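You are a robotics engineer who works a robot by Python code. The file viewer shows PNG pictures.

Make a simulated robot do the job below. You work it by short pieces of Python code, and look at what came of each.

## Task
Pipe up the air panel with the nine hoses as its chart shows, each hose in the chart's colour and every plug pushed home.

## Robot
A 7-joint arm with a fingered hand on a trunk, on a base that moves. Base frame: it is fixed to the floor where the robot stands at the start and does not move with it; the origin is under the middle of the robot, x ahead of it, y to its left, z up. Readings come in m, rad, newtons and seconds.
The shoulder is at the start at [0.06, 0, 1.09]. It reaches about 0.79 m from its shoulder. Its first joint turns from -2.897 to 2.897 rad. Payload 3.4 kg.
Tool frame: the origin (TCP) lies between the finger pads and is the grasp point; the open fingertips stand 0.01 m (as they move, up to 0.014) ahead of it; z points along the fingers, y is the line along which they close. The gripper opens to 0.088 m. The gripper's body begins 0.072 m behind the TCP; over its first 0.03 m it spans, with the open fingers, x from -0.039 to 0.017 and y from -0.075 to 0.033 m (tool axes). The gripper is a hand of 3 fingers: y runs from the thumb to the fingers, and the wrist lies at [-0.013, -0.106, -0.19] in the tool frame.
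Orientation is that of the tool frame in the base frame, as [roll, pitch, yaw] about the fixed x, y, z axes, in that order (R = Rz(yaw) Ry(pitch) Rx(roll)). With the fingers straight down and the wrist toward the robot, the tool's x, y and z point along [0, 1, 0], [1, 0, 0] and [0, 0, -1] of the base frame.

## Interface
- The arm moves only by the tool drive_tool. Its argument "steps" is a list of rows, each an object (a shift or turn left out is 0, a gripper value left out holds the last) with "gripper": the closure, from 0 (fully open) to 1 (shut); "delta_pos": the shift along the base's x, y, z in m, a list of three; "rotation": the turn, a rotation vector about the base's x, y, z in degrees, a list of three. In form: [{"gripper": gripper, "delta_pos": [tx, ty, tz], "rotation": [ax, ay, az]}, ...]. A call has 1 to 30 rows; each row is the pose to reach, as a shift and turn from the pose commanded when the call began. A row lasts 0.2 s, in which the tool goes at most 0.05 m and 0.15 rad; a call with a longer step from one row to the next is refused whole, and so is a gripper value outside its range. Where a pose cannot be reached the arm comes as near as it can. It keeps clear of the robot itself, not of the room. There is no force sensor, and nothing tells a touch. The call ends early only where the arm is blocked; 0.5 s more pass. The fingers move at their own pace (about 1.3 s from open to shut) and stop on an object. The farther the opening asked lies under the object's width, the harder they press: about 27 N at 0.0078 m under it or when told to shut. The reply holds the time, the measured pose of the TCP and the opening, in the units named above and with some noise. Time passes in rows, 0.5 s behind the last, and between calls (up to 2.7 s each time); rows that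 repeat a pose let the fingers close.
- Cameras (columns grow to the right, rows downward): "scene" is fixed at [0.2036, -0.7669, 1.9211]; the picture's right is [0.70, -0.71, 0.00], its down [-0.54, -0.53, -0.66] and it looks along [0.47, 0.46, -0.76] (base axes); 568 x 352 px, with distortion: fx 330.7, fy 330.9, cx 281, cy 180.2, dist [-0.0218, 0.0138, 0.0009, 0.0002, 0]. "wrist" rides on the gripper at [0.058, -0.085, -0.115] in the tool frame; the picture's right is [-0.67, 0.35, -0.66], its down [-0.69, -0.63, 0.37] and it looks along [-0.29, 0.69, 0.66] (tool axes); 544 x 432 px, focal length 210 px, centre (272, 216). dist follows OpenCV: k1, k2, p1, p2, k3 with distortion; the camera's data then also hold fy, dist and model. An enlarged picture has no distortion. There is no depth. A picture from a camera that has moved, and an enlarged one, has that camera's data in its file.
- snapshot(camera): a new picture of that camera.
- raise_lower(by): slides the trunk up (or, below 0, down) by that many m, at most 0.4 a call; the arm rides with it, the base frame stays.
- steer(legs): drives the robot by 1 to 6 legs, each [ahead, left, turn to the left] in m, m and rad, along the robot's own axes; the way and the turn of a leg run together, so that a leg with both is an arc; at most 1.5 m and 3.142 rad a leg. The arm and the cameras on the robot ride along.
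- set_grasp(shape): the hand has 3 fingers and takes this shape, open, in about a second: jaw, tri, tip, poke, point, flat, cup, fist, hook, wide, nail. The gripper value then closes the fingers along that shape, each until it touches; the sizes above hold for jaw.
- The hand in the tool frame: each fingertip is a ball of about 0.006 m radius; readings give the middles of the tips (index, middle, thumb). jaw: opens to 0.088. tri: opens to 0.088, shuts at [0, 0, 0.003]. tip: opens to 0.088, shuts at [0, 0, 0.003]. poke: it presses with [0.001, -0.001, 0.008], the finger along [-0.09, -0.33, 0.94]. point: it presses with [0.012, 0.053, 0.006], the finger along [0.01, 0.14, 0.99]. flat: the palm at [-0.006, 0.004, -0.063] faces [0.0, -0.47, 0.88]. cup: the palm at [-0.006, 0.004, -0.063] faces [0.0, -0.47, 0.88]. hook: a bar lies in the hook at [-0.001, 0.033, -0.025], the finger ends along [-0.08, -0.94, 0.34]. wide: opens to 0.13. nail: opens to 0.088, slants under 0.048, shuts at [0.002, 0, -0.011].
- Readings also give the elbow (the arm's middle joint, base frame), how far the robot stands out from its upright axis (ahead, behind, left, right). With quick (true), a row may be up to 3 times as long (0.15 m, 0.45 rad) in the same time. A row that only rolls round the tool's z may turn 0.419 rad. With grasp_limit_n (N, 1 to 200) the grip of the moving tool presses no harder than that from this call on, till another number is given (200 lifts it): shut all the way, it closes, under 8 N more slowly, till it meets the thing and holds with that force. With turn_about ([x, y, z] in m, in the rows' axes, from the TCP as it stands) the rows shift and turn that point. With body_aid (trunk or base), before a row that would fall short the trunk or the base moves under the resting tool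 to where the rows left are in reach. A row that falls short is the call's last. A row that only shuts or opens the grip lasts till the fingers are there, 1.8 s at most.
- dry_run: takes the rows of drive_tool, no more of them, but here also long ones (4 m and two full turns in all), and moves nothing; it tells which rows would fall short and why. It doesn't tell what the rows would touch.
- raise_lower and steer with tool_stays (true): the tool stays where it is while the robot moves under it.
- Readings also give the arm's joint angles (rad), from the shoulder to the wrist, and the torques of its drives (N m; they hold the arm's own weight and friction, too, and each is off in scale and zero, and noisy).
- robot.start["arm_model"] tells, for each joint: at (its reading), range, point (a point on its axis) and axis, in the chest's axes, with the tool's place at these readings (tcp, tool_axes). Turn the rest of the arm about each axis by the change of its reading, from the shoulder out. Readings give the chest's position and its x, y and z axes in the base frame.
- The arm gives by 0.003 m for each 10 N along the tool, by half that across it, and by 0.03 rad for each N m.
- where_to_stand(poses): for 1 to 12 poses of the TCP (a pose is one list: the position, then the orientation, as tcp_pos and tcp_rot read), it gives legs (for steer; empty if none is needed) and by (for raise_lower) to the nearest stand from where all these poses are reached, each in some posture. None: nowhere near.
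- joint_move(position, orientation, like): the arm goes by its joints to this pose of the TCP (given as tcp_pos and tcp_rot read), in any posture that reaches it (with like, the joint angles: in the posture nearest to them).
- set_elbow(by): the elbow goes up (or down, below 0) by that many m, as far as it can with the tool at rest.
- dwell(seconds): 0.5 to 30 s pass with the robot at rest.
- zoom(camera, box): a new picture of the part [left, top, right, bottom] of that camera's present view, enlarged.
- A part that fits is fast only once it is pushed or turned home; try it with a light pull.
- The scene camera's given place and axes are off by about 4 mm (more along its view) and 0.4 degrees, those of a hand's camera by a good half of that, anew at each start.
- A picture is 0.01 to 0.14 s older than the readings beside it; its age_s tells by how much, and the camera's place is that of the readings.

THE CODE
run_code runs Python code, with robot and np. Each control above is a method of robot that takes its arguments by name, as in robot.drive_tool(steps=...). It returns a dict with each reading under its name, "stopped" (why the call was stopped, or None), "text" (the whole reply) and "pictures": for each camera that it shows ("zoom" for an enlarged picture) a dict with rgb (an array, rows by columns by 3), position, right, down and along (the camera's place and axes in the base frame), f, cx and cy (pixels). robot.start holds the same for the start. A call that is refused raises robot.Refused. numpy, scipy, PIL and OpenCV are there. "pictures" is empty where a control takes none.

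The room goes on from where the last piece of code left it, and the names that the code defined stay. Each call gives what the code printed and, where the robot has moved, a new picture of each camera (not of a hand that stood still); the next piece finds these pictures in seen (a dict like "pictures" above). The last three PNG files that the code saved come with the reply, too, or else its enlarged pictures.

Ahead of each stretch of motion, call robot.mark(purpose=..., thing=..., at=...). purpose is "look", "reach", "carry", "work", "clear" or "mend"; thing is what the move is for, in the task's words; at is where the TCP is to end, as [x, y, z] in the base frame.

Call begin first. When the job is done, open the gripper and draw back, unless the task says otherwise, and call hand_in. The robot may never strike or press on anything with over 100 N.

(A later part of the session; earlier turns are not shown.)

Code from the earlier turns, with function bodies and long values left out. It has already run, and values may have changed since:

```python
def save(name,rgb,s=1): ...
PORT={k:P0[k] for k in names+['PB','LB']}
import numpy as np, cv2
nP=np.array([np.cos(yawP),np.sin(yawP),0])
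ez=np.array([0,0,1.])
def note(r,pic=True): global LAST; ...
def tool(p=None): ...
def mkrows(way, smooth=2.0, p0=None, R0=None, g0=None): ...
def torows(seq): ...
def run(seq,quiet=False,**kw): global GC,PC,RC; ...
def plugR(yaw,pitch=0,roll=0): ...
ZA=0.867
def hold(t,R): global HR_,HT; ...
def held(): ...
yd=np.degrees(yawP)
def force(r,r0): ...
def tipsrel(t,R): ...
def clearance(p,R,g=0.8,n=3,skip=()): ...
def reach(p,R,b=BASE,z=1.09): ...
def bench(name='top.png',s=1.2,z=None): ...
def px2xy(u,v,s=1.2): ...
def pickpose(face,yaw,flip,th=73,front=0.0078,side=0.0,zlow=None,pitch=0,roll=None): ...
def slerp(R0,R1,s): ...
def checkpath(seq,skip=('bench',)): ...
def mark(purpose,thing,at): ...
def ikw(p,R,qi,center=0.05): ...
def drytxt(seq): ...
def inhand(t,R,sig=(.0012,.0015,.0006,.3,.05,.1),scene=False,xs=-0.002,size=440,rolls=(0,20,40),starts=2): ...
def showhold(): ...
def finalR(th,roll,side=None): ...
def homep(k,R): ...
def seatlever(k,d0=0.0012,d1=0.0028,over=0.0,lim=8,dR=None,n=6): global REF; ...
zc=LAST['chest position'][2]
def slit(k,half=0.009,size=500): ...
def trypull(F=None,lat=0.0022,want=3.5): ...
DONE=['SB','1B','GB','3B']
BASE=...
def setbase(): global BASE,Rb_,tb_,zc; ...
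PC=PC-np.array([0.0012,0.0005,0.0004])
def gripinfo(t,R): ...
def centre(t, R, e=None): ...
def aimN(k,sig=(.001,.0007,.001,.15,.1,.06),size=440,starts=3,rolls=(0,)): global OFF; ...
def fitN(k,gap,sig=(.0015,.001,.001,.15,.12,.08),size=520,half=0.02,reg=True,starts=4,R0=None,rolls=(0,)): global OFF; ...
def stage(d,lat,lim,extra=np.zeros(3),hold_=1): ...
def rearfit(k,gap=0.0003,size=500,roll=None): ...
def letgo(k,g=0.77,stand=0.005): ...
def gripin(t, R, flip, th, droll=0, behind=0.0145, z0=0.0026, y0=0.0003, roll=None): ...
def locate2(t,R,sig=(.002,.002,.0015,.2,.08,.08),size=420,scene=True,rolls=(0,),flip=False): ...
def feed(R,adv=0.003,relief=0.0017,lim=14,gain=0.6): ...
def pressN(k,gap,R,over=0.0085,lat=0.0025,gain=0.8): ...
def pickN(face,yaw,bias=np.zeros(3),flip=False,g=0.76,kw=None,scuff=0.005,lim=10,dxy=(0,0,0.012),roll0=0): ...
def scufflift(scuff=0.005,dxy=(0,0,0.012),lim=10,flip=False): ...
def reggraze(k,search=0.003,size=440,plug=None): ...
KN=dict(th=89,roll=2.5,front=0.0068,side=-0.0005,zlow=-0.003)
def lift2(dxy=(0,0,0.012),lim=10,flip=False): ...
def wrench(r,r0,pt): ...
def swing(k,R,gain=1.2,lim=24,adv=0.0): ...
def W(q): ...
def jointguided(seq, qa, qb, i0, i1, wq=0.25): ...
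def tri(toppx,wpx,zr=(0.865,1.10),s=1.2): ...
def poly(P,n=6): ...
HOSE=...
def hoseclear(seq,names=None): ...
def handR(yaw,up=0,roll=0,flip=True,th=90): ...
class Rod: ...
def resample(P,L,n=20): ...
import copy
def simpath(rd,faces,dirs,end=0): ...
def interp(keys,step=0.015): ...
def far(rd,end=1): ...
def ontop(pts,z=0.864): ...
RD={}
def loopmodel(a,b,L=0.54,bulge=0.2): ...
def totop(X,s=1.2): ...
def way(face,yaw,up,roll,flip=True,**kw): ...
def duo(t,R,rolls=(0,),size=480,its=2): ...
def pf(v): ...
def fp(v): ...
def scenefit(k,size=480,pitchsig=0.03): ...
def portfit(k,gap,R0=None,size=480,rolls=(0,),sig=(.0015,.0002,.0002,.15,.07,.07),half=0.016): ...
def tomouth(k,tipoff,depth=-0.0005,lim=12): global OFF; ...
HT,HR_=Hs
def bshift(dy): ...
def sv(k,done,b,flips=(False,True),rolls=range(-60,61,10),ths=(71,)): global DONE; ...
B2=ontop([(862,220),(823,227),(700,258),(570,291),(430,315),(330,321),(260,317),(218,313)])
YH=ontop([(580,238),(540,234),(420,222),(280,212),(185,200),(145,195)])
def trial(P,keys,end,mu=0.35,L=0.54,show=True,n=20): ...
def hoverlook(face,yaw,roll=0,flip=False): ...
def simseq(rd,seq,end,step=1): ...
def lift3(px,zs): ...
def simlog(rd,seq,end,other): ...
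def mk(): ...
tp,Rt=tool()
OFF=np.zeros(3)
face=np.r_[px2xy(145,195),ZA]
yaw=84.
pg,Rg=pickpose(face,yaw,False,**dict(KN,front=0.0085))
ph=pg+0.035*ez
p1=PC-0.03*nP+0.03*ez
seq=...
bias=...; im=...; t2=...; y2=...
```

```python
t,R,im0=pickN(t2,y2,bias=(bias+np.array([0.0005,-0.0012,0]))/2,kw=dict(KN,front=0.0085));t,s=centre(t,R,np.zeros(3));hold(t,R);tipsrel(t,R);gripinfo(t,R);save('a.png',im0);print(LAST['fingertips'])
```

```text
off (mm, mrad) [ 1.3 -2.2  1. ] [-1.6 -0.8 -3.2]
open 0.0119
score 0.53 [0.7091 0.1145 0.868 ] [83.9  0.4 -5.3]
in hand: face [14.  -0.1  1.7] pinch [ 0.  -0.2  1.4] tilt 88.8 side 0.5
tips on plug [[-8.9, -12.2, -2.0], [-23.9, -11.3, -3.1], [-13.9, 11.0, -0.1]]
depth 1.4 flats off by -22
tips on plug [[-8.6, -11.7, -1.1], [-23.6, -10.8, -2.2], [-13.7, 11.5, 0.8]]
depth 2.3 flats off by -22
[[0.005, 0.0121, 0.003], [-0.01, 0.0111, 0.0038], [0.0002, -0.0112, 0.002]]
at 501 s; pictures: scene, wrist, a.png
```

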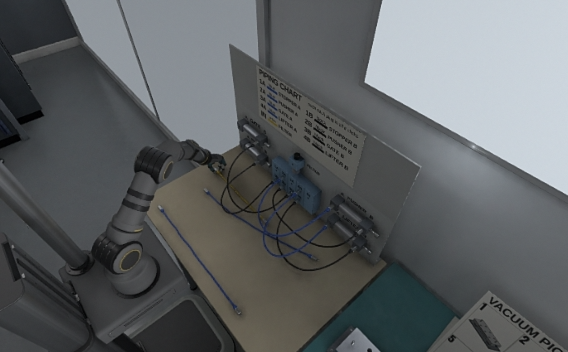

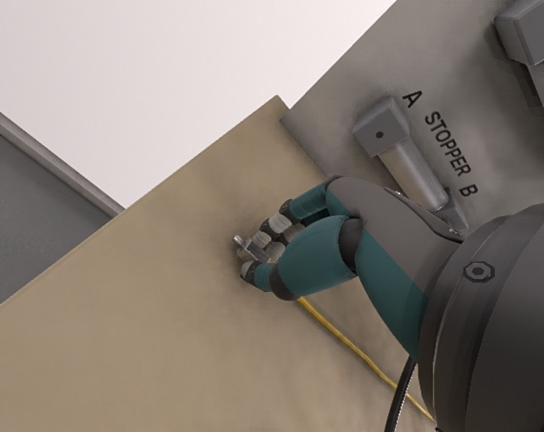

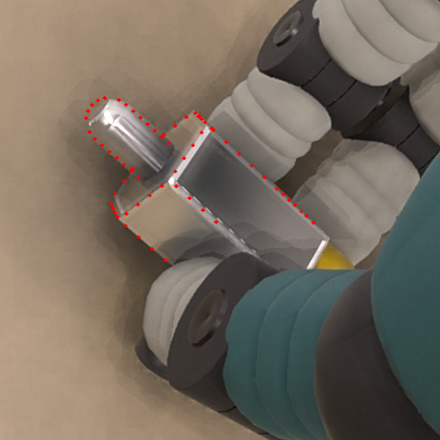

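```python
mark('carry','yellow hose plug to IN',PORT['IN']-0.014*nP)
t,R,im=lift2(dxy=(-0.001,0.008,0.010));showhold();save('a.png',im)
HOSE['Bl2']=poly(B2,5)
def simrep(rd,seq,end,names,every=2):
    f0=rd.X[0 if end==0 else -1];d0=(seq[0][1]@HR_)[:,0]
    for i,(p,Rr,g) in enumerate(seq):
        f=p+Rr@HT;d=(Rr@HR_)[:,0];n=max(1,int(np.ceil(np.linalg.norm(f-f0)/0.02)));ss=np.linspace(0,1,n+1)[1:]
        simpath(rd,[f0+(f-f0)*s for s in ss],[(d0+(d-d0)*s)/np.linalg.norm(d0+(d-d0)*s) for s in ss],end);f0,d0=f,d
        P=poly(rd.X,5);o=[]
        for nm in names:
            H=HOSE[nm];dxy=np.linalg.norm(P[:,None,:2]-H[None,:,:2],axis=2);m=dxy<0.009;dz=(P[:,None,2]-H[None,:,2])
            if m.any(): z=dz[m];o.append('%s %+.3f'%(nm,z[np.abs(z).argmin()]))
        if i%every==0 or i==len(seq)-1: print(i,f.round(3),far(rd,1-end),o)
    return rd
def wayN(face,yaw,up,roll=2.5,**kw): return way(face,yaw,up,roll,flip=False,**kw)
seqA=mkrows([wayN((0.69,0.19,0.92),87,10,v=0.02),wayN((0.655,0.29,1.02),93,25,v=0.03),wayN((0.60,0.28,1.16),95,45,v=0.03),wayN((0.55,0.15,1.27),75,55,v=0.032)],2.0)
checkpath(seqA)
YH[0][2]=YH[1][2]=YH[-1][2]=YH[-2][2]=0.8676
rdY=simrep(Rod(resample(YH,0.364,15)[0],0.364,0.14,0.6,0.35),seqA,1,['K1','K3','Bl2'])
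```

```text
off (mm, mrad) [ 0.4 -0.7 -1.8] [-2.   3.7 -2.2]
open 0.0114 [[0.0055, 0.0106, 0.0025], [-0.01, 0.0111, 0.0038], [0.0002, -0.0112, 0.002]]
score 0.44 [0.7075 0.1228 0.8852] [83.3 -0.9 -9.3]
in hand: face [12.8  0.3  2.7] pinch [-1.2  0.   2.7] tilt 90.1 side 1.1
tips on plug [[-7.1, -10.5, -0.4], [-22.6, -11.2, -1.7], [-12.8, 11.2, 1.2]]
depth 2.7 flats off by -18
in hand: face [12.8  0.2  2.6] pinch [-1.2 -0.   2.7] tilt 90.1 side 1.1
21 rows; least clearance (0, ('finger-SA', 92.0)) every row is in reach
0 [0.706 0.128 0.889] ([0.673, -0.234, 0.867], -95) ['K1 -0.032', 'K3 -0.039']
2 [0.698 0.159 0.905] ([0.675, -0.202, 0.867], -93) ['K1 -0.027', 'K3 -0.039']
4 [0.688 0.196 0.927] ([0.677, -0.162, 0.867], -91) ['K1 -0.027', 'K3 -0.119']
6 [0.673 0.238 0.967] ([0.676, -0.11, 0.867], -89) ['K1 -0.031', 'K3 -0.119']
8 [0.659 0.278 1.01 ] ([0.674, -0.054, 0.867], -87) ['K1 -0.029', 'K3 -0.117']
10 [0.639 0.287 1.061] ([0.67, -0.017, 0.867], -83) ['K1 -0.032']
12 [0.617 0.283 1.118] ([0.661, 0.025, 0.867], -77) []
14 [0.595 0.267 1.17 ] ([0.645, 0.072, 0.867], -69) []
16 [0.577 0.221 1.21 ] ([0.61, 0.116, 0.867], -48) []
18 [0.559 0.174 1.25 ] ([0.548, 0.123, 0.893], -103) []
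20 [0.55 0.15 1.27] ([0.535, 0.102, 0.913], -107) []
at 502 s; pictures: scene, wrist, a.png
```

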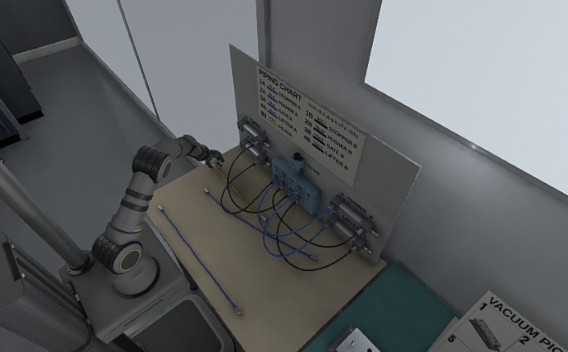

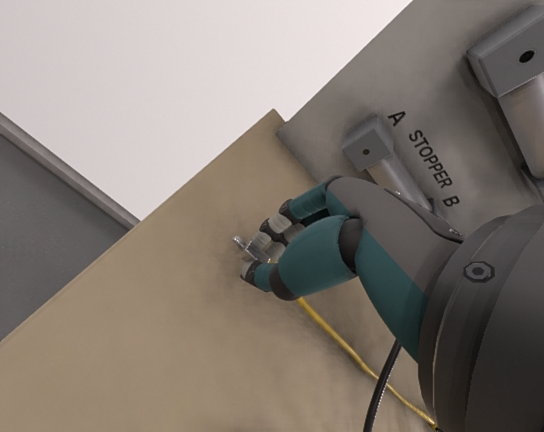

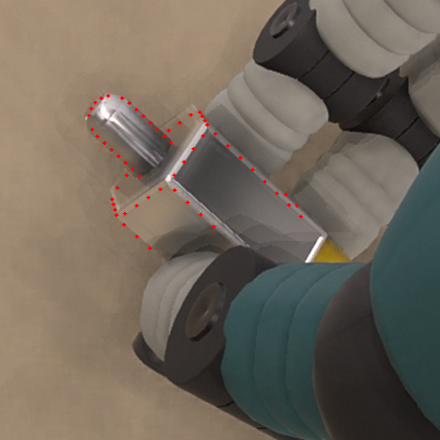

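```python
r=run(seqA,grasp_limit_n=18)
t,R=held();t,R,im=inhand(t,R,rolls=(0,-12,-24),size=440);t,s=centre(t,R,np.zeros(3));hold(t,R);tipsrel(t,R);gripinfo(t,R);save('a.png',im);bench()
```

```text
t 507.0 stopped None tcp [0.5465, 0.1389, 1.2605] open 0.0088 tips [[0.0041, 0.0108, 0.003], [-0.0091, 0.01, 0.0035], [0.0007, -0.0102, 0.0018]] 
 q [1.518, 0.604, 2.52, 2.049, -0.913, 0.637, 1.859] tau [-0.36, 0.46, 2.43, -5.24, -0.22, -0.49, -0.04] elbow [0.2323, -0.2513, 1.3189] trunk [-0.563, 0.027]
 off (mm, mrad) [-0.5 -1.7  0.1] [-2.5  1.   4. ]
score 0.69 [0.5486 0.1488 1.2702] [ 84.4 -60.4 -19.3]
in hand: face [13.1 -0.8  2.8] pinch [-0.8  0.4  4.2] tilt 95.7 side -4.8
tips on plug [[-9.8, -10.6, 1.8], [-22.9, -8.7, 2.4], [-11.3, 10.6, 1.3]]
depth 4.1 flats off by -16
at 515 s; pictures: scene, wrist, a.png, top.png
```

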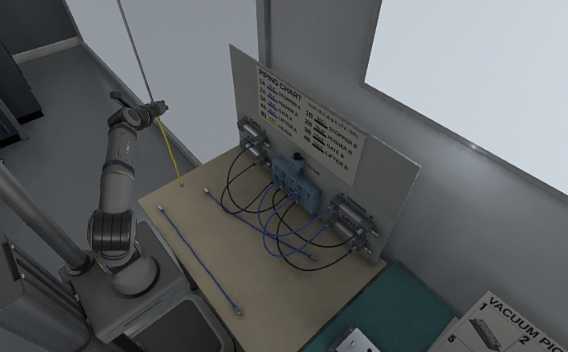

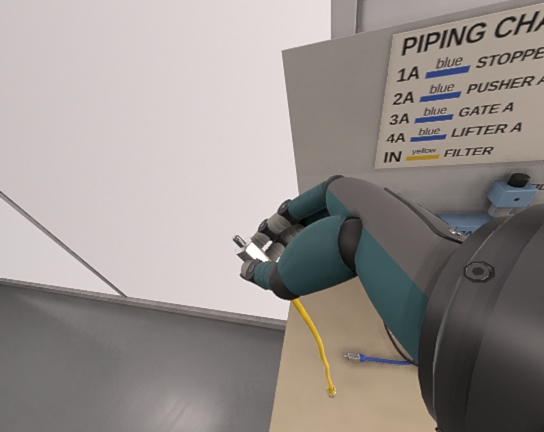

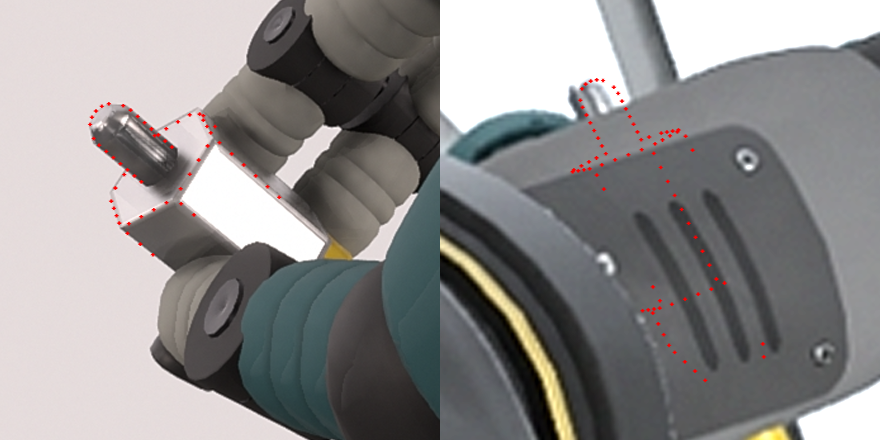

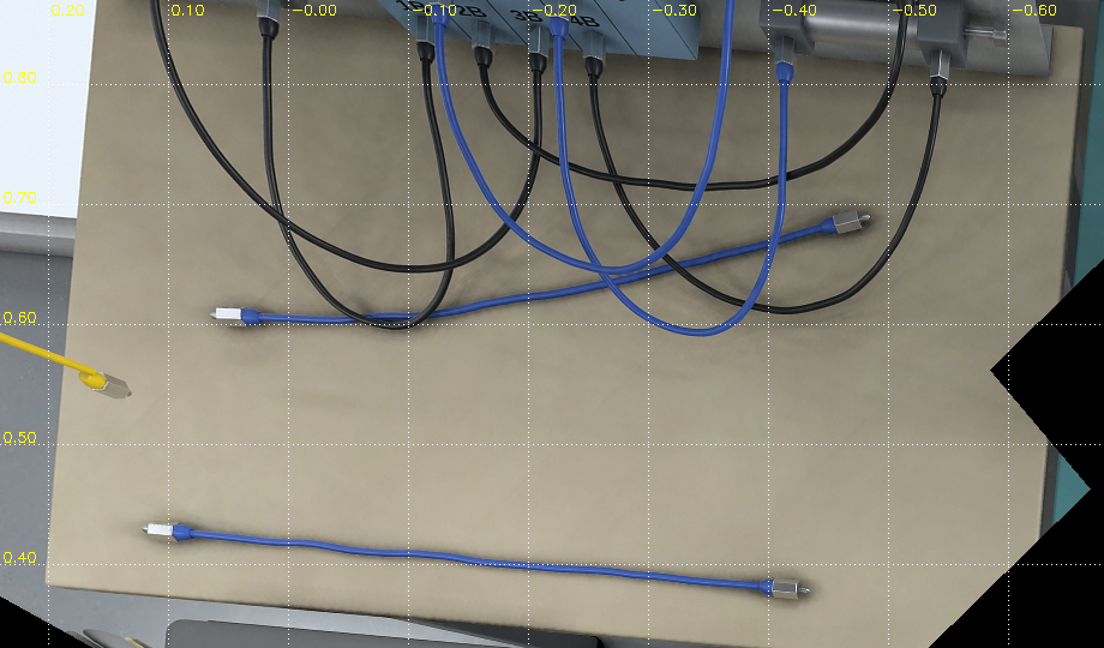

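```python
sv('IN',DONE,BASE,flips=(False,),rolls=range(10,41,5),ths=(73,75))
def endway(k,th,roll,out=0.008,side=0):
    Rf=finalR(th,roll,side);a=Rf@HR_[:,0];pe=PORT[k]-nP*(out+0.0025)-Rf@(HT+0.0075*HR_[:,0])
    print('at home',clearance(homep(k,Rf),Rf,0.85,3),'reach %.3f'%reach(homep(k,Rf)+0.006*nP,Rf,BASE,zc))
    return [dict(p=pe-0.03*nP+0.012*ez,R=Rf,v=0.028),dict(p=pe,v=0.011)]
W1=[wayN((0.545,-0.15,1.275),25,52,v=0.036),wayN((0.545,-0.35,1.25),5,50,5,v=0.026),wayN((0.60,-0.35,1.165),0,40,10,v=0.02),wayN((0.69,-0.335,1.075),-3,28,16,v=0.026)]
seqB=mkrows(W1+endway('IN',74,22),2.0);print(len(seqB))
checkpath(seqB);print(hoseclear(seqB,['B1','B3','K2','K4']))
rd=copy.deepcopy(rdY);simrep(rd,seqB,1,['B1','B3','K4'],3);print(rd.X.round(3)[::2].tolist())
```

```text
IN N 73 15:cam-plate 11 r539 | 20:cam-plate 11 r543 | 25:cam-plate 11 r548 | 30:cam-plate 11 r553 | 35:cam-plate 11 r558 | 40:cam-plate 11 r563
  IN N 75 15:cam-plate 6 r545 | 20:cam-plate 6 r550 | 25:cam-plate 6 r554 | 30:cam-plate 6 r559 | 35:cam-plate 6 r565
at home [('finger-valve', 2.8), ('thumb-valve', 8.2), ('cam-plate', 9.0)] reach 0.548
35
35 rows; least clearance (34, ('finger-valve', 19.4)) would fall short: row 4, 5, 6, 7, 8, 9, 10, 11, 12, 13, 14, 15, 16, 17 (row 4: joint 3 at its end (1 is at the shoulder); short by 0.023 m and 0.07 rad; another posture of the arm reaches the last pose; with body_aid the robot looks for a place from which the rows are in reach)
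(0.0232, 34, 'thumb', 'B1')
0 [0.549 0.141 1.27 ] ([0.544, 0.099, 0.91], -97) []
3 [0.548 0.045 1.272] ([0.53, 0.005, 0.912], -114) []
6 [ 0.547 -0.063  1.274] ([0.516, -0.096, 0.914], -132) []
9 [ 0.545 -0.165  1.273] ([0.506, -0.189, 0.914], -148) []
12 [ 0.545 -0.241  1.264] ([0.502, -0.26, 0.905], -156) []
15 [ 0.545 -0.318  1.254] ([0.498, -0.331, 0.896], -164) []
18 [ 0.564 -0.35   1.22 ] ([0.508, -0.359, 0.867], 22) []
21 [ 0.598 -0.35   1.17 ] ([0.508, -0.359, 0.866], 4) ['B1 +0.212']
24 [ 0.649 -0.342  1.116] ([0.508, -0.359, 0.866], -73) ['B1 +0.131', 'B3 +0.115', 'K4 +0.219']
27 [ 0.702 -0.333  1.058] ([0.424, -0.372, 0.867], -160) ['B1 +0.001', 'B3 -0.001', 'K4 +0.119']
30 [ 0.75  -0.326  0.996] ([0.423, -0.372, 0.867], -163) ['B1 -0.025', 'B3 -0.037', 'K4 +0.053']
33 [ 0.779 -0.327  0.981] ([0.442, -0.367, 0.867], -167) ['B1 -0.039', 'B3 -0.059', 'K4 +0.028']
34 [ 0.782 -0.328  0.98 ] ([0.444, -0.366, 0.867], -167) ['B1 -0.039', 'B3 -0.059', 'K4 +0.026']
[[0.444, -0.366, 0.867], [0.498, -0.354, 0.869], [0.547, -0.343, 0.877], [0.595, -0.334, 0.891], [0.641, -0.326, 0.911], [0.686, -0.321, 0.934], [0.731, -0.321, 0.958], [0.782, -0.328, 0.98]]
at 515 s; pictures: scene, wrist
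```

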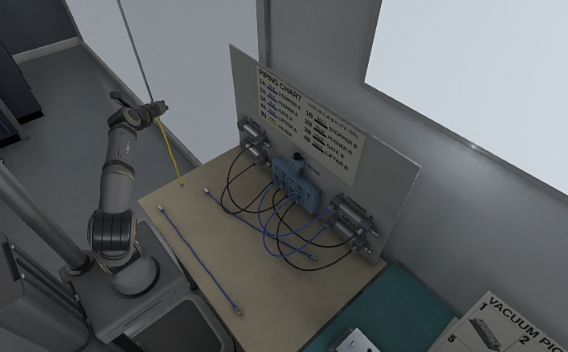

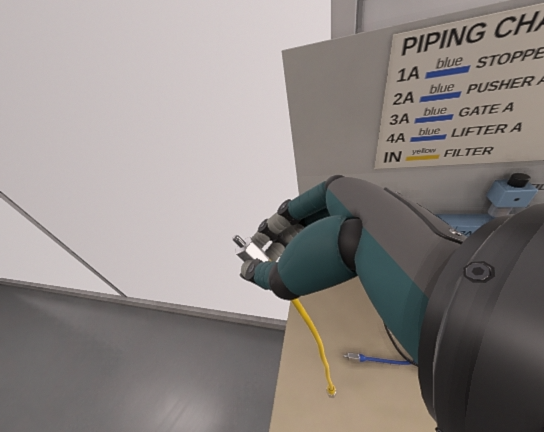

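```python
def dryall(seq):
    return robot.dry_run(steps=torows([seq[i] for i in np.unique(np.linspace(0,len(seq)-1,min(30,len(seq))).round().astype(int))]))['text'].split('\nfingertips')[0][:150]
EW=endway('IN',74,22)
for n,W0 in dict(a=[wayN((0.60,0.0,1.29),70,42,v=0.034),wayN((0.56,-0.22,1.29),45,42,v=0.036),wayN((0.49,-0.36,1.25),25,42,5,v=0.026)],
  b=[wayN((0.60,0.02,1.27),70,35,v=0.034),wayN((0.56,-0.20,1.27),50,35,v=0.036),wayN((0.50,-0.36,1.235),25,35,5,v=0.026)],
  c=[wayN((0.56,0.0,1.27),78,42,v=0.034),wayN((0.53,-0.22,1.27),60,42,v=0.036),wayN((0.48,-0.36,1.245),35,42,5,v=0.026)]).items():
    s=mkrows(W0+[wayN((0.56,-0.36,1.195),8,38,10,v=0.02),wayN((0.68,-0.345,1.11),-2,30,16,v=0.026)]+EW,2.0);print(n,len(s),dryall(s))
    q=np.array(LAST['joint angles']);o=[]
    for p,Rr,g in s[::4]: q,e=ikw(p,Rr,q,center=0.05);o.append(q[:4].round(1).tolist())
    print(o);RD[n]=s
```

```text
at home [('finger-valve', 2.8), ('thumb-valve', 8.2), ('cam-plate', 9.0)] reach 0.548
a 37 every row is in reach
[[1.2, 0.8, 2.4, 2.0], [1.4, 0.8, 2.4, 1.9], [1.8, 1.0, 2.5, 1.9], [2.1, 1.0, 2.5, 1.9], [2.3, 1.1, 2.4, 2.0], [2.3, 1.0, 2.3, 2.0], [2.1, 0.7, 2.0, 1.9], [1.0, 0.3, 0.7, 1.7], [0.4, 0.6, 0.2, 1.3], [0.2, 0.8, -0.0, 1.1]]
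b 37 every row is in reach
[[1.2, 0.8, 2.4, 2.0], [1.4, 0.7, 2.4, 1.8], [1.8, 0.9, 2.5, 1.9], [2.1, 1.0, 2.5, 1.9], [2.3, 1.1, 2.4, 1.9], [2.3, 1.0, 2.3, 2.0], [2.1, 0.6, 2.0, 1.9], [0.9, 0.3, 0.7, 1.7], [0.4, 0.6, 0.2, 1.3], [0.2, 0.8, -0.1, 1.1]]
c 37 every row is in reach
[[1.2, 0.8, 2.4, 2.1], [1.5, 0.9, 2.4, 2.0], [1.9, 1.1, 2.5, 2.0], [2.2, 1.1, 2.4, 1.9], [2.4, 1.2, 2.3, 1.9], [2.3, 1.0, 2.3, 2.0], [2.1, 0.6, 2.0, 1.9], [0.9, 0.3, 0.7, 1.7], [0.4, 0.6, 0.2, 1.3], [0.2, 0.8, -0.0, 1.1]]
at 515 s; pictures: scene, wrist
```

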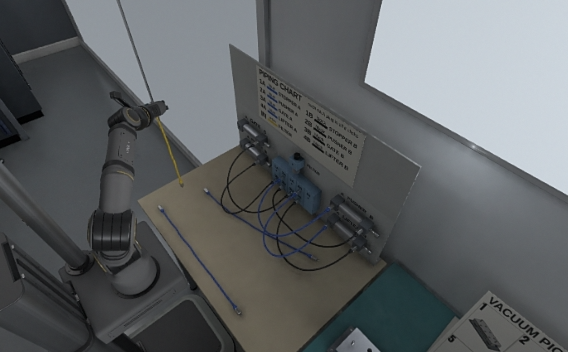

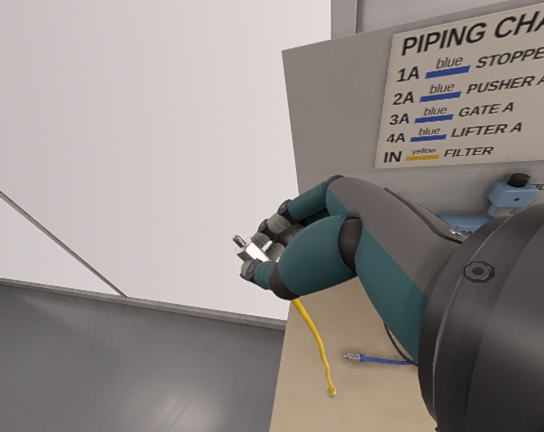

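```python
s=RD['c'];rd=copy.deepcopy(rdY);simrep(rd,s,1,['B1','B3','K1','K3'],3);print(hoseclear(s,['B1','B3','K2','K4']))
s1=mkrows([wayN((0.56,0.0,1.27),78,44,v=0.034),wayN((0.53,-0.22,1.27),60,44,v=0.034),wayN((0.48,-0.36,1.25),35,44,5,v=0.022)],2.5);print(len(s1),dryall(s1))
```

```text
0 [0.55  0.142 1.27 ] ([0.545, 0.099, 0.91], -96) []
3 [0.556 0.051 1.27 ] ([0.551, -0.003, 0.914], -96) []
6 [ 0.553 -0.05   1.27 ] ([0.543, -0.109, 0.917], -99) []
9 [ 0.539 -0.155  1.27 ] ([0.52, -0.212, 0.917], -108) []
12 [ 0.52  -0.247  1.265] ([0.492, -0.3, 0.912], -118) []
15 [ 0.494 -0.32   1.252] ([0.455, -0.365, 0.899], -131) []
18 [ 0.503 -0.36   1.231] ([0.453, -0.393, 0.878], -147) []
21 [ 0.555 -0.36   1.198] ([0.466, -0.388, 0.866], 6) []
24 [ 0.616 -0.353  1.156] ([0.466, -0.388, 0.866], -85) ['B1 +0.189', 'B3 +0.177']
27 [ 0.677 -0.345  1.109] ([0.464, -0.388, 0.866], -147) ['B1 +0.001', 'B3 +0.050']
30 [ 0.723 -0.333  1.039] ([0.442, -0.396, 0.867], -147) ['B1 -0.010', 'B3 -0.006']
33 [ 0.762 -0.326  0.988] ([0.441, -0.397, 0.867], -153) ['B1 -0.035', 'B3 -0.050']
36 [ 0.782 -0.328  0.98 ] ([0.45, -0.392, 0.867], -161) ['B1 -0.040', 'B3 -0.062']
(0.0232, 36, 'thumb', 'B1')
21 every row is in reach
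at 515 s; pictures: scene, wrist
```

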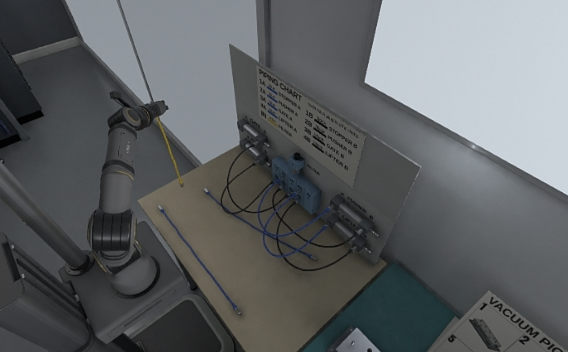

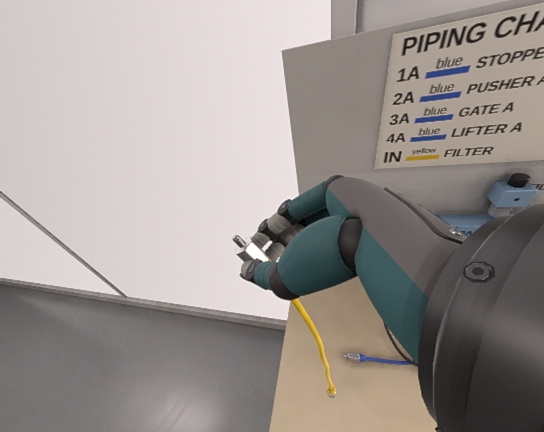

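```python
r=run(s1,grasp_limit_n=18)
t,R=held();t,R,im=inhand(t,R,rolls=(0,-10),size=440);t,s_=centre(t,R,np.zeros(3));hold(t,R);tipsrel(t,R);gripinfo(t,R);save('a.png',im[:,:440])
X,u=resample([t-np.array([0.04,0.03,0.35]),t-np.array([0.04,0.03,0.15]),t-0.04*R[:,0],t],0.364,15);rdY=Rod(X,0.364,0.14,0.6,0.35);rdY.clamp(1,t,R[:,0]);rdY.N*=0;rdY.step(3)
s2=mkrows([wayN((0.56,-0.36,1.215),8,42,10,v=0.018),wayN((0.665,-0.35,1.165),-2,38,15,v=0.022),wayN((0.72,-0.337,1.07),-3,27,19,v=0.026)]+endway('IN',74,22),2.0);print(len(s2),dryall(s2))
rd=copy.deepcopy(rdY);simrep(rd,s2,1,['B1','B3'],2)
```

```text
t 519.9 stopped None tcp [0.4707, -0.3688, 1.2425] open 0.0092 tips [[0.0057, 0.0103, 0.0033], [-0.0091, 0.01, 0.0035], [0.0002, -0.0103, 0.0016]] 
 q [2.159, 1.381, 2.416, 1.876, -1.052, 1.358, 1.107] tau [-0.26, -8.44, 4.47, -1.63, -0.03, -0.79, 0.05] elbow [0.0793, -0.3347, 1.1618] trunk [-0.563, 0.027]
 off (mm, mrad) [-0.1 -1.1 -1.2] [ 2.8  1.4 -3.5]
score 0.61 [ 0.4806 -0.3624  1.2495] [ 37.4 -50.9 -16.3]
in hand: face [13.4  0.6  2.1] pinch [-0.5  1.2  3.7] tilt 96.7 side -2.4
tips on plug [[-8.8, -10.1, -1.9], [-23.5, -9.3, -0.4], [-13.2, 10.6, 1.5]]
depth 2.6 flats off by -11
at home [('finger-valve', 3.1), ('thumb-valve', 8.5), ('cam-plate', 9.3)] reach 0.547
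23 every row is in reach
0 [ 0.484 -0.361  1.25 ] ([0.439, -0.394, 0.895], -144) []
2 [ 0.512 -0.36   1.237] ([0.462, -0.385, 0.882], -154) []
4 [ 0.545 -0.36   1.222] ([0.489, -0.375, 0.868], -165) []
6 [ 0.579 -0.358  1.206] ([0.489, -0.375, 0.866], -34) ['B1 +0.264']
8 [ 0.618 -0.354  1.187] ([0.489, -0.375, 0.866], -84) ['B1 +0.206', 'B3 +0.208']
10 [ 0.655 -0.351  1.169] ([0.489, -0.375, 0.866], -139) ['B1 +0.090', 'B3 +0.142']
12 [ 0.684 -0.345  1.132] ([0.489, -0.375, 0.866], -147) ['B1 +0.000', 'B3 +0.029']
14 [ 0.71  -0.339  1.088] ([0.47, -0.381, 0.866], -151) ['B1 -0.014', 'B3 -0.001']
16 [ 0.732 -0.332  1.041] ([0.45, -0.387, 0.867], -150) ['B1 -0.020', 'B3 -0.021']
18 [ 0.753 -0.326  0.996] ([0.446, -0.389, 0.867], -147) ['B1 -0.038', 'B3 -0.042']
20 [ 0.772 -0.326  0.984] ([0.445, -0.389, 0.867], -156) ['B1 -0.038', 'B3 -0.056']
22 [ 0.782 -0.327  0.98 ] ([0.45, -0.387, 0.867], -161) ['B1 -0.040', 'B3 -0.062']
at 522 s; pictures: scene, wrist, a.png
```

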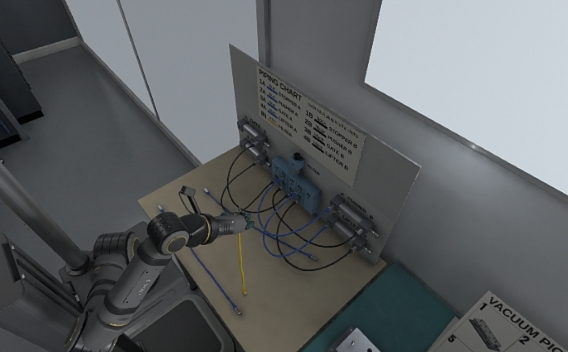

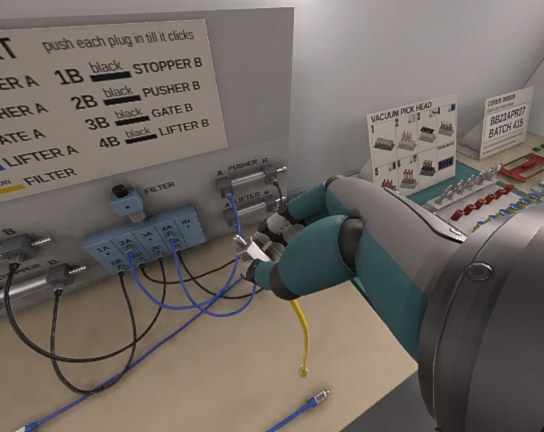

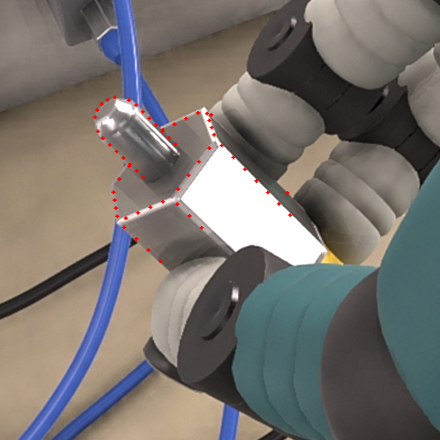

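```python
checkpath(s2)
r=run(s2+[s2[-1]],grasp_limit_n=18);REF=LAST
t,R,im=aimN('IN',rolls=(0,-12,12));e=OFF.copy();e2,im2=reggraze('IN',size=440,plug=(t,R));save('a.png',np.hstack([im,im2]));bench()
```

```text
23 rows; least clearance (22, ('thumb-plug4A', 18.7)) every row is in reach
t 527.4 stopped None tcp [0.7689, -0.3258, 0.977] open 0.0092 tips [[0.0057, 0.0103, 0.0033], [-0.0084, 0.0098, 0.0013], [0.0002, -0.0103, 0.0016]] 
 q [0.799, 1.145, 1.232, 1.079, -1.354, 1.333, 1.946] tau [0.5, -13.5, 5.02, -2.46, -0.14, -0.21, 0.06] elbow [0.3964, -0.292, 1.1889] trunk [-0.563, 0.027]
 off (mm, mrad) [-0.5 -0.4  0.7] [ 4.9 -2.3 -0.9]
reg [('IN', 0.65)] res 0.0 hand shift (in,left,up) [ 0.2  0.7 -0.2]
score 0.62 roll 1 slide 0.0
in hand: face [14.6 -1.  -0.3] pinch [1.  0.  2.4] tilt 101.4 side -4.3
tip to IN: in -8.5 left 0.2 up 3.9 | axis left -6.0 up 27.0 deg
tips on plug [[-10.3, -9.1, -5.7], [-23.7, -9.5, -0.8], [-13.8, 9.2, 4.9]]
depth 2.6 flats off by -8
IN rim 0.46 shift [ 0.2  0.8 -0.2]
at 527 s; pictures: scene, wrist, a.png, top.png
```

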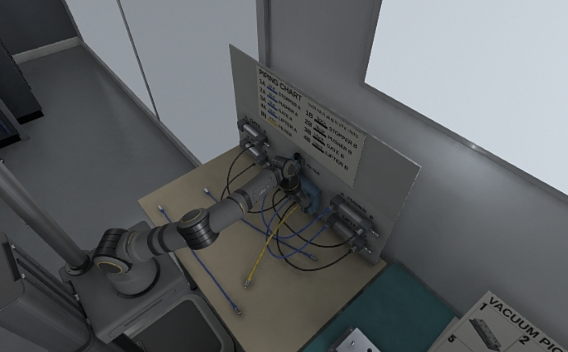

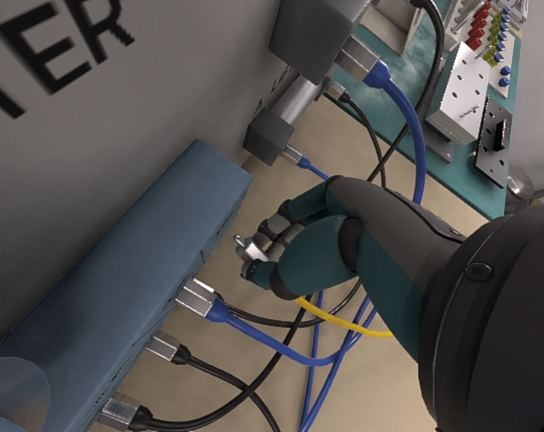

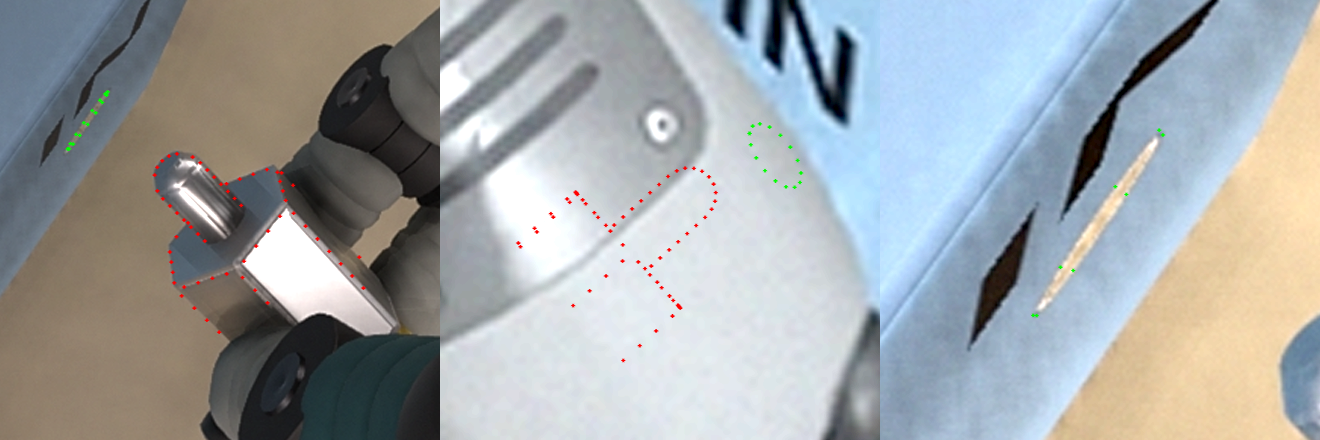

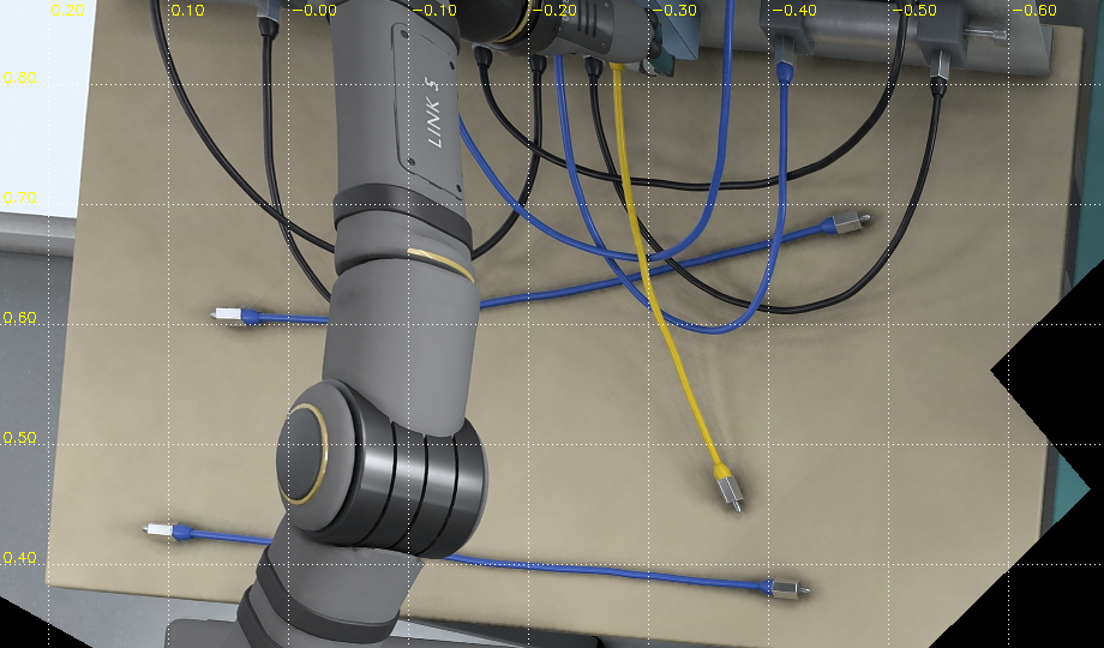

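```python
ims=[]
for k in ('4A','4B','3B','2A','PA','LA'):
    try: ims.append(slit(k,0.008,440))
    except Exception as ex: print(k,ex);ims.append(np.zeros((440,440,3),np.uint8))
save('a.png',np.vstack([np.hstack(ims[:3]),np.hstack(ims[3:])]))
```

```text
cam standoff 8.8
cam standoff 8.8
cam standoff 8.8
cam standoff 8.8
code72:5: RuntimeWarning: invalid value encountered in divide
  lo,hi=np.percentile(im,[0.5,96]);im=(np.clip((im-lo)/(hi-lo),0,1)**0.8*255).astype(np.uint8)
code72:5: RuntimeWarning: invalid value encountered in cast
  lo,hi=np.percentile(im,[0.5,96]);im=(np.clip((im-lo)/(hi-lo),0,1)**0.8*255).astype(np.uint8)
cam standoff 8.8
cam standoff 8.8
at 527 s; pictures: a.png
```

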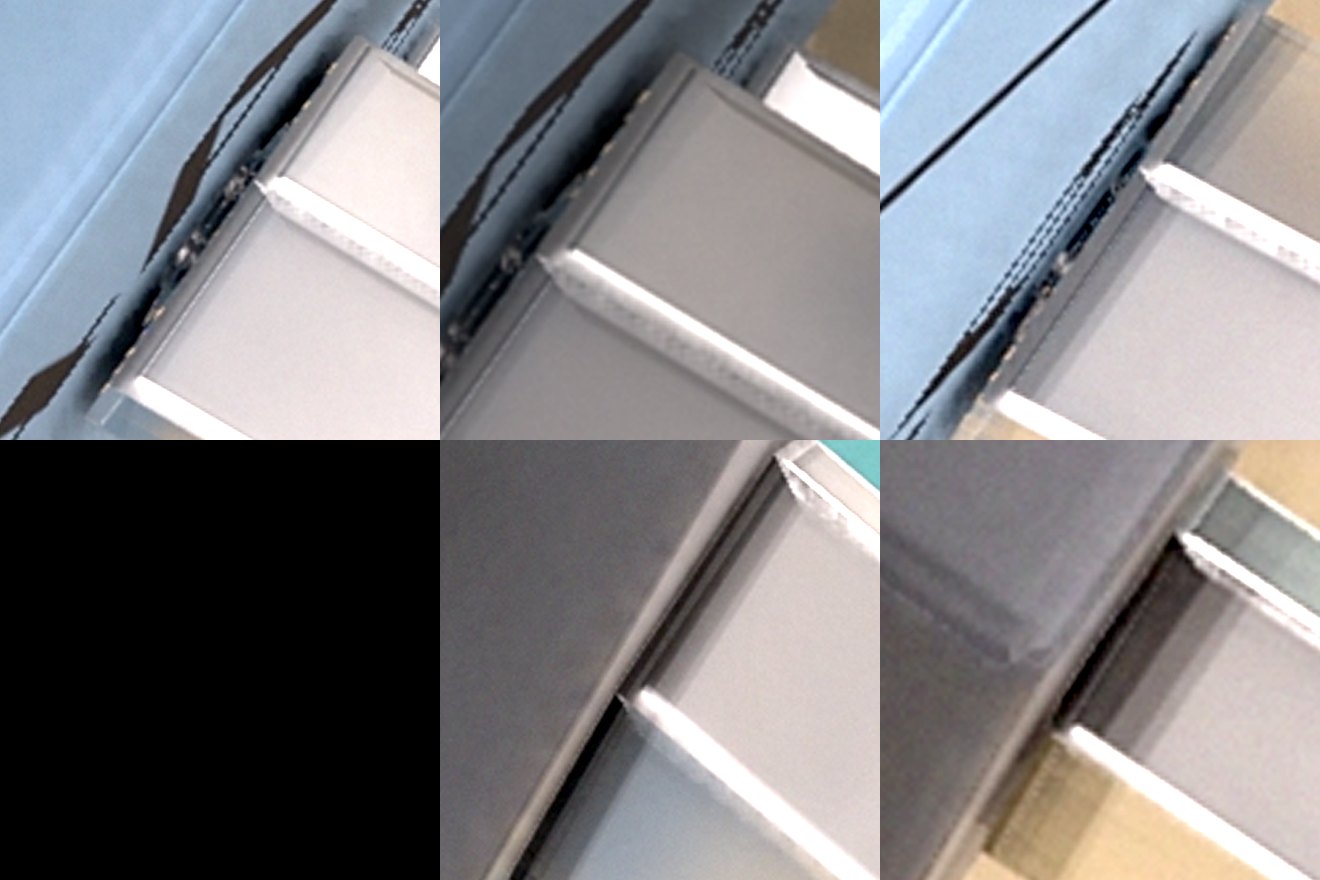

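```python
OFF=(e+e2)/2
mark('work','yellow plug into IN',PORT['IN']-0.013*nP)
r=seatlever('IN',d0=0.0005,d1=0.0012,over=3.5,lim=8,n=7);print(force(LAST,REF),LAST['fingertips'])
t,R,im=fitN('IN',0.0068,reg=False,rolls=(0,-10,10));save('a.png',np.hstack([im,slit('IN',0.012,520)]))
```

```text
t 529.6 stopped None tcp [0.7786, -0.3296, 0.9825] open 0.0097 tips [[0.0051, 0.0107, 0.0025], [-0.0092, 0.0098, 0.0036], [-0.0014, -0.0112, 0.0016]] 
 q [0.745, 1.168, 1.237, 0.969, -1.36, 1.368, 1.894] tau [0.02, -14.8, 5.57, -3.71, -0.68, -0.86, 0.11] elbow [0.402, -0.2818, 1.1824] trunk [-0.563, 0.027]
 off (mm, mrad) [ 0.1  0.3 -1. ] [5.2 1.1 0.8]
[ 3.2 -1.   2. ] [[0.0051, 0.0107, 0.0025], [-0.0092, 0.0098, 0.0036], [-0.0014, -0.0112, 0.0016]]
score 0.61 gap 7.7 roll 0 tip to IN: in 2.1 left -0.5 up 3.3 | axis left -2.6 up 12.7 deg
in hand: face [13.  -0.8  4. ] pinch [-0.9 -0.2  3.3] tilt 86.8 side -2.4
tips on plug [[-8.5, -10.7, -3.2], [-22.7, -8.6, -4.4], [-14.1, 9.6, 5.7]]
depth 3.3 flats off by -8
cam standoff -1.6
at 530 s; pictures: scene, wrist, a.png
```

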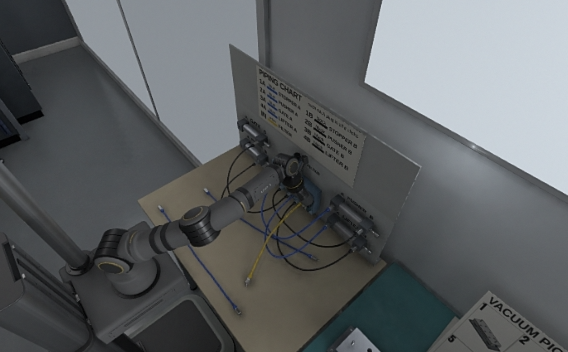

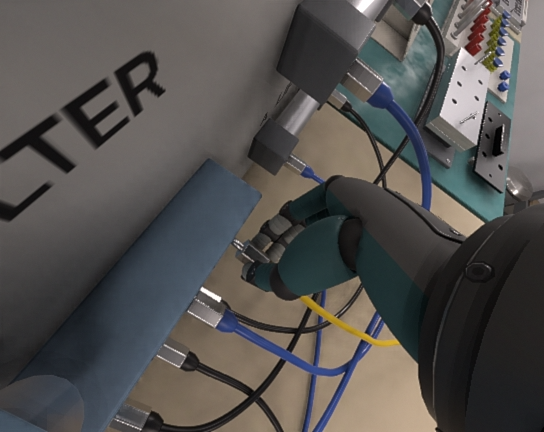

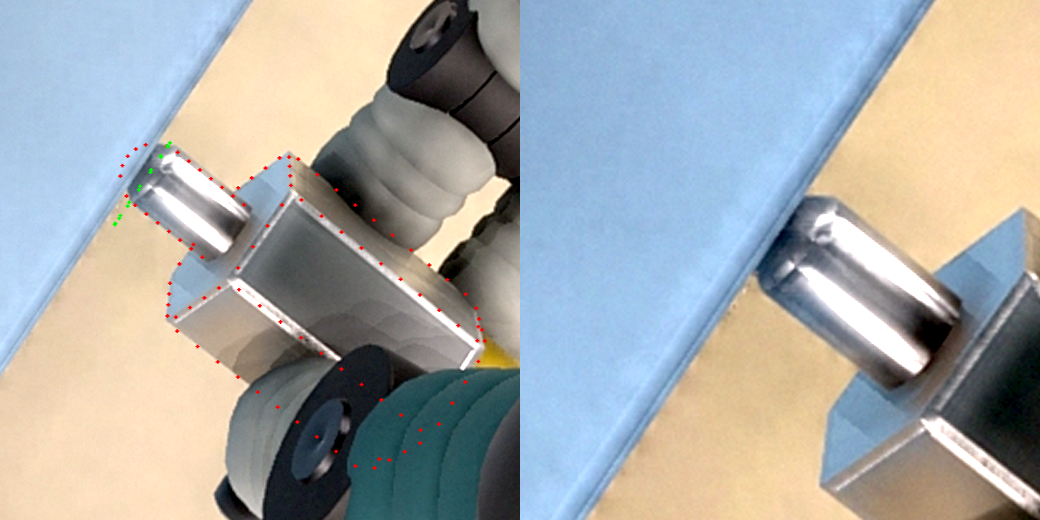

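```python
p0=PC.copy()
r=run([(p0+pf(np.array(v)*1e-3),RC,1.0) for v in ((0,0.2,-1.8),(1.0,0.3,-3.0),(2.6,0.3,-3.0),(2.6,0.3,-3.0))],grasp_limit_n=12,quiet=True);print(force(r,REF))
t,R,im=fitN('IN',0.006,reg=False,R0=R);save('a.png',np.hstack([im,slit('IN',0.012,520)]))
```

```text
off (mm, mrad) [-1.9  0.3  0.1] [ 4.4  0.1 -0.9]
[ 4.6 -1.   0.5]
score 0.59 gap 7.7 roll -0 tip to IN: in 1.8 left 0.0 up 2.8 | axis left -0.5 up 17.7 deg
in hand: face [12.5 -1.   3.5] pinch [-1.4  0.5  3.6] tilt 90.7 side -6.2
tips on plug [[-8.6, -9.1, -2.9], [-23.3, -9.1, -2.1], [-12.6, 8.6, 5.4]]
depth 3.6 flats off by -8
cam standoff -2.1
at 531 s; pictures: scene, wrist, a.png
```

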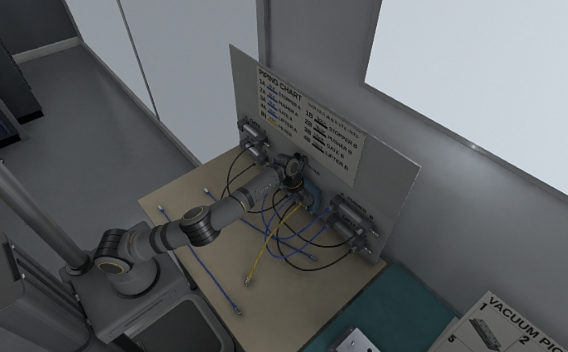

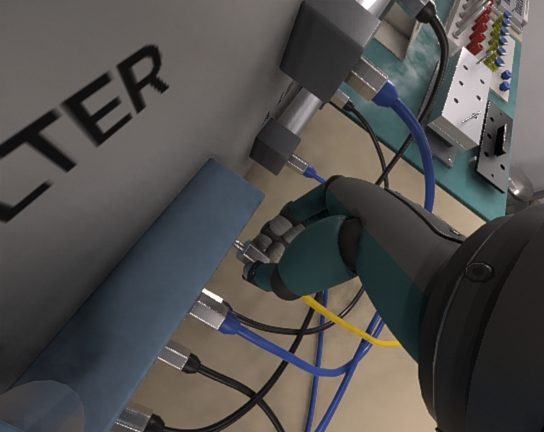

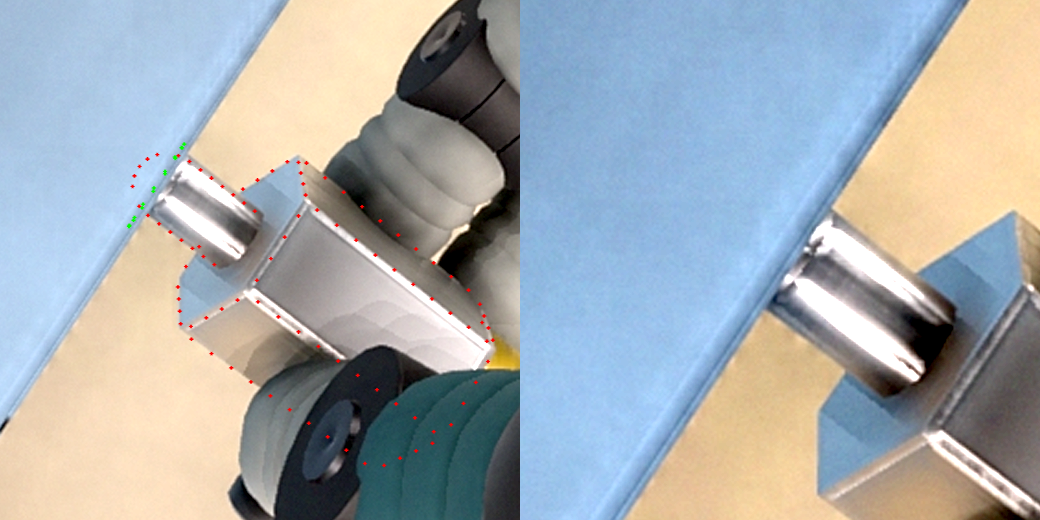

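```python
p0=PC.copy()
r=run([(p0+pf(np.array([0.9,-0.3,7.6])*1e-3*f),RC,1.0) for f in (0.25,0.5,0.75,1,1)],grasp_limit_n=10,quiet=True);print(force(r,REF))
t,R,im=fitN('IN',0.0065,reg=False,R0=plugR(yd,-4,0));save('a.png',np.hstack([im,slit('IN',0.012,520)]))
```

```text
off (mm, mrad) [-0.5 -1.8 -0.9] [ 6.2  0.8 -0.9]
[ 3.8 -0.1  1.6]
score 0.67 gap 5.4 roll -1 tip to IN: in 4.5 left -1.1 up 0.7 | axis left 1.2 up -5.3 deg
in hand: face [11.  0.  8.] pinch [-2.  -0.2  2.9] tilt 68.7 side 0.8
tips on plug [[-8.3, -10.7, -1.9], [-21.1, -9.3, -6.2], [-11.8, 9.7, 6.0]]
depth 3.7 flats off by -7
cam standoff -4.7
at 532 s; pictures: scene, wrist, a.png
```

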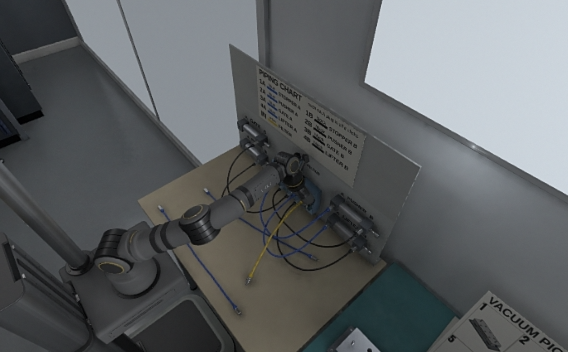

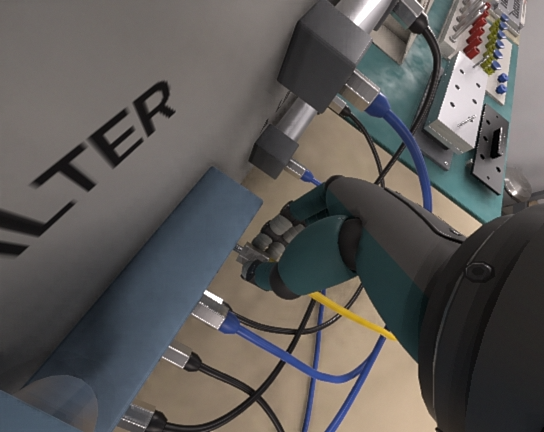

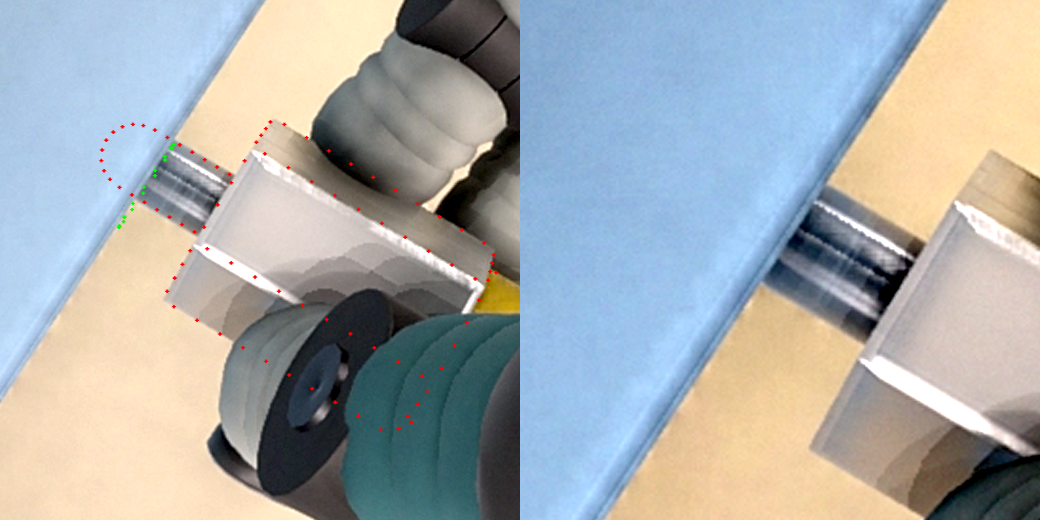

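```python
r=run([(PC+pf([0,0,-0.0018]),RC,1.0)]*2,grasp_limit_n=200,quiet=True)
r=stage(0.007,0.0015,200,extra=pf([0,0,-0.0005]))
t,R,im=fitN('IN',0.0035,reg=False,R0=plugR(yd,0,0));save('a.png',np.hstack([im,slit('IN',0.012,520)]))
```

```text
off (mm, mrad) [-1.3 -1.1 -1.3] [2.6 0.7 1. ]
 off (mm, mrad) [-3.4 -1.4  0.8] [ 4.5  0.4 -2.9]
force [12.   1.6  1.1] [[0.0022, 0.0112, 0.0036], [-0.0105, 0.0104, 0.0027], [-0.0016, -0.0091, 0.0019]]
score 0.66 gap 3.4 roll -2 tip to IN: in 6.5 left 0.1 up -0.6 | axis left 2.5 up -4.5 deg
in hand: face [8.8 1.  8.4] pinch [-4.2  1.2  3.4] tilt 68.8 side -0.7
tips on plug [[-8.0, -10.1, -1.9], [-20.2, -7.8, -5.0], [-11.9, 8.6, 6.1]]
depth 5.0 flats off by -6
cam standoff -8.7
at 534 s; pictures: scene, wrist, a.png
```

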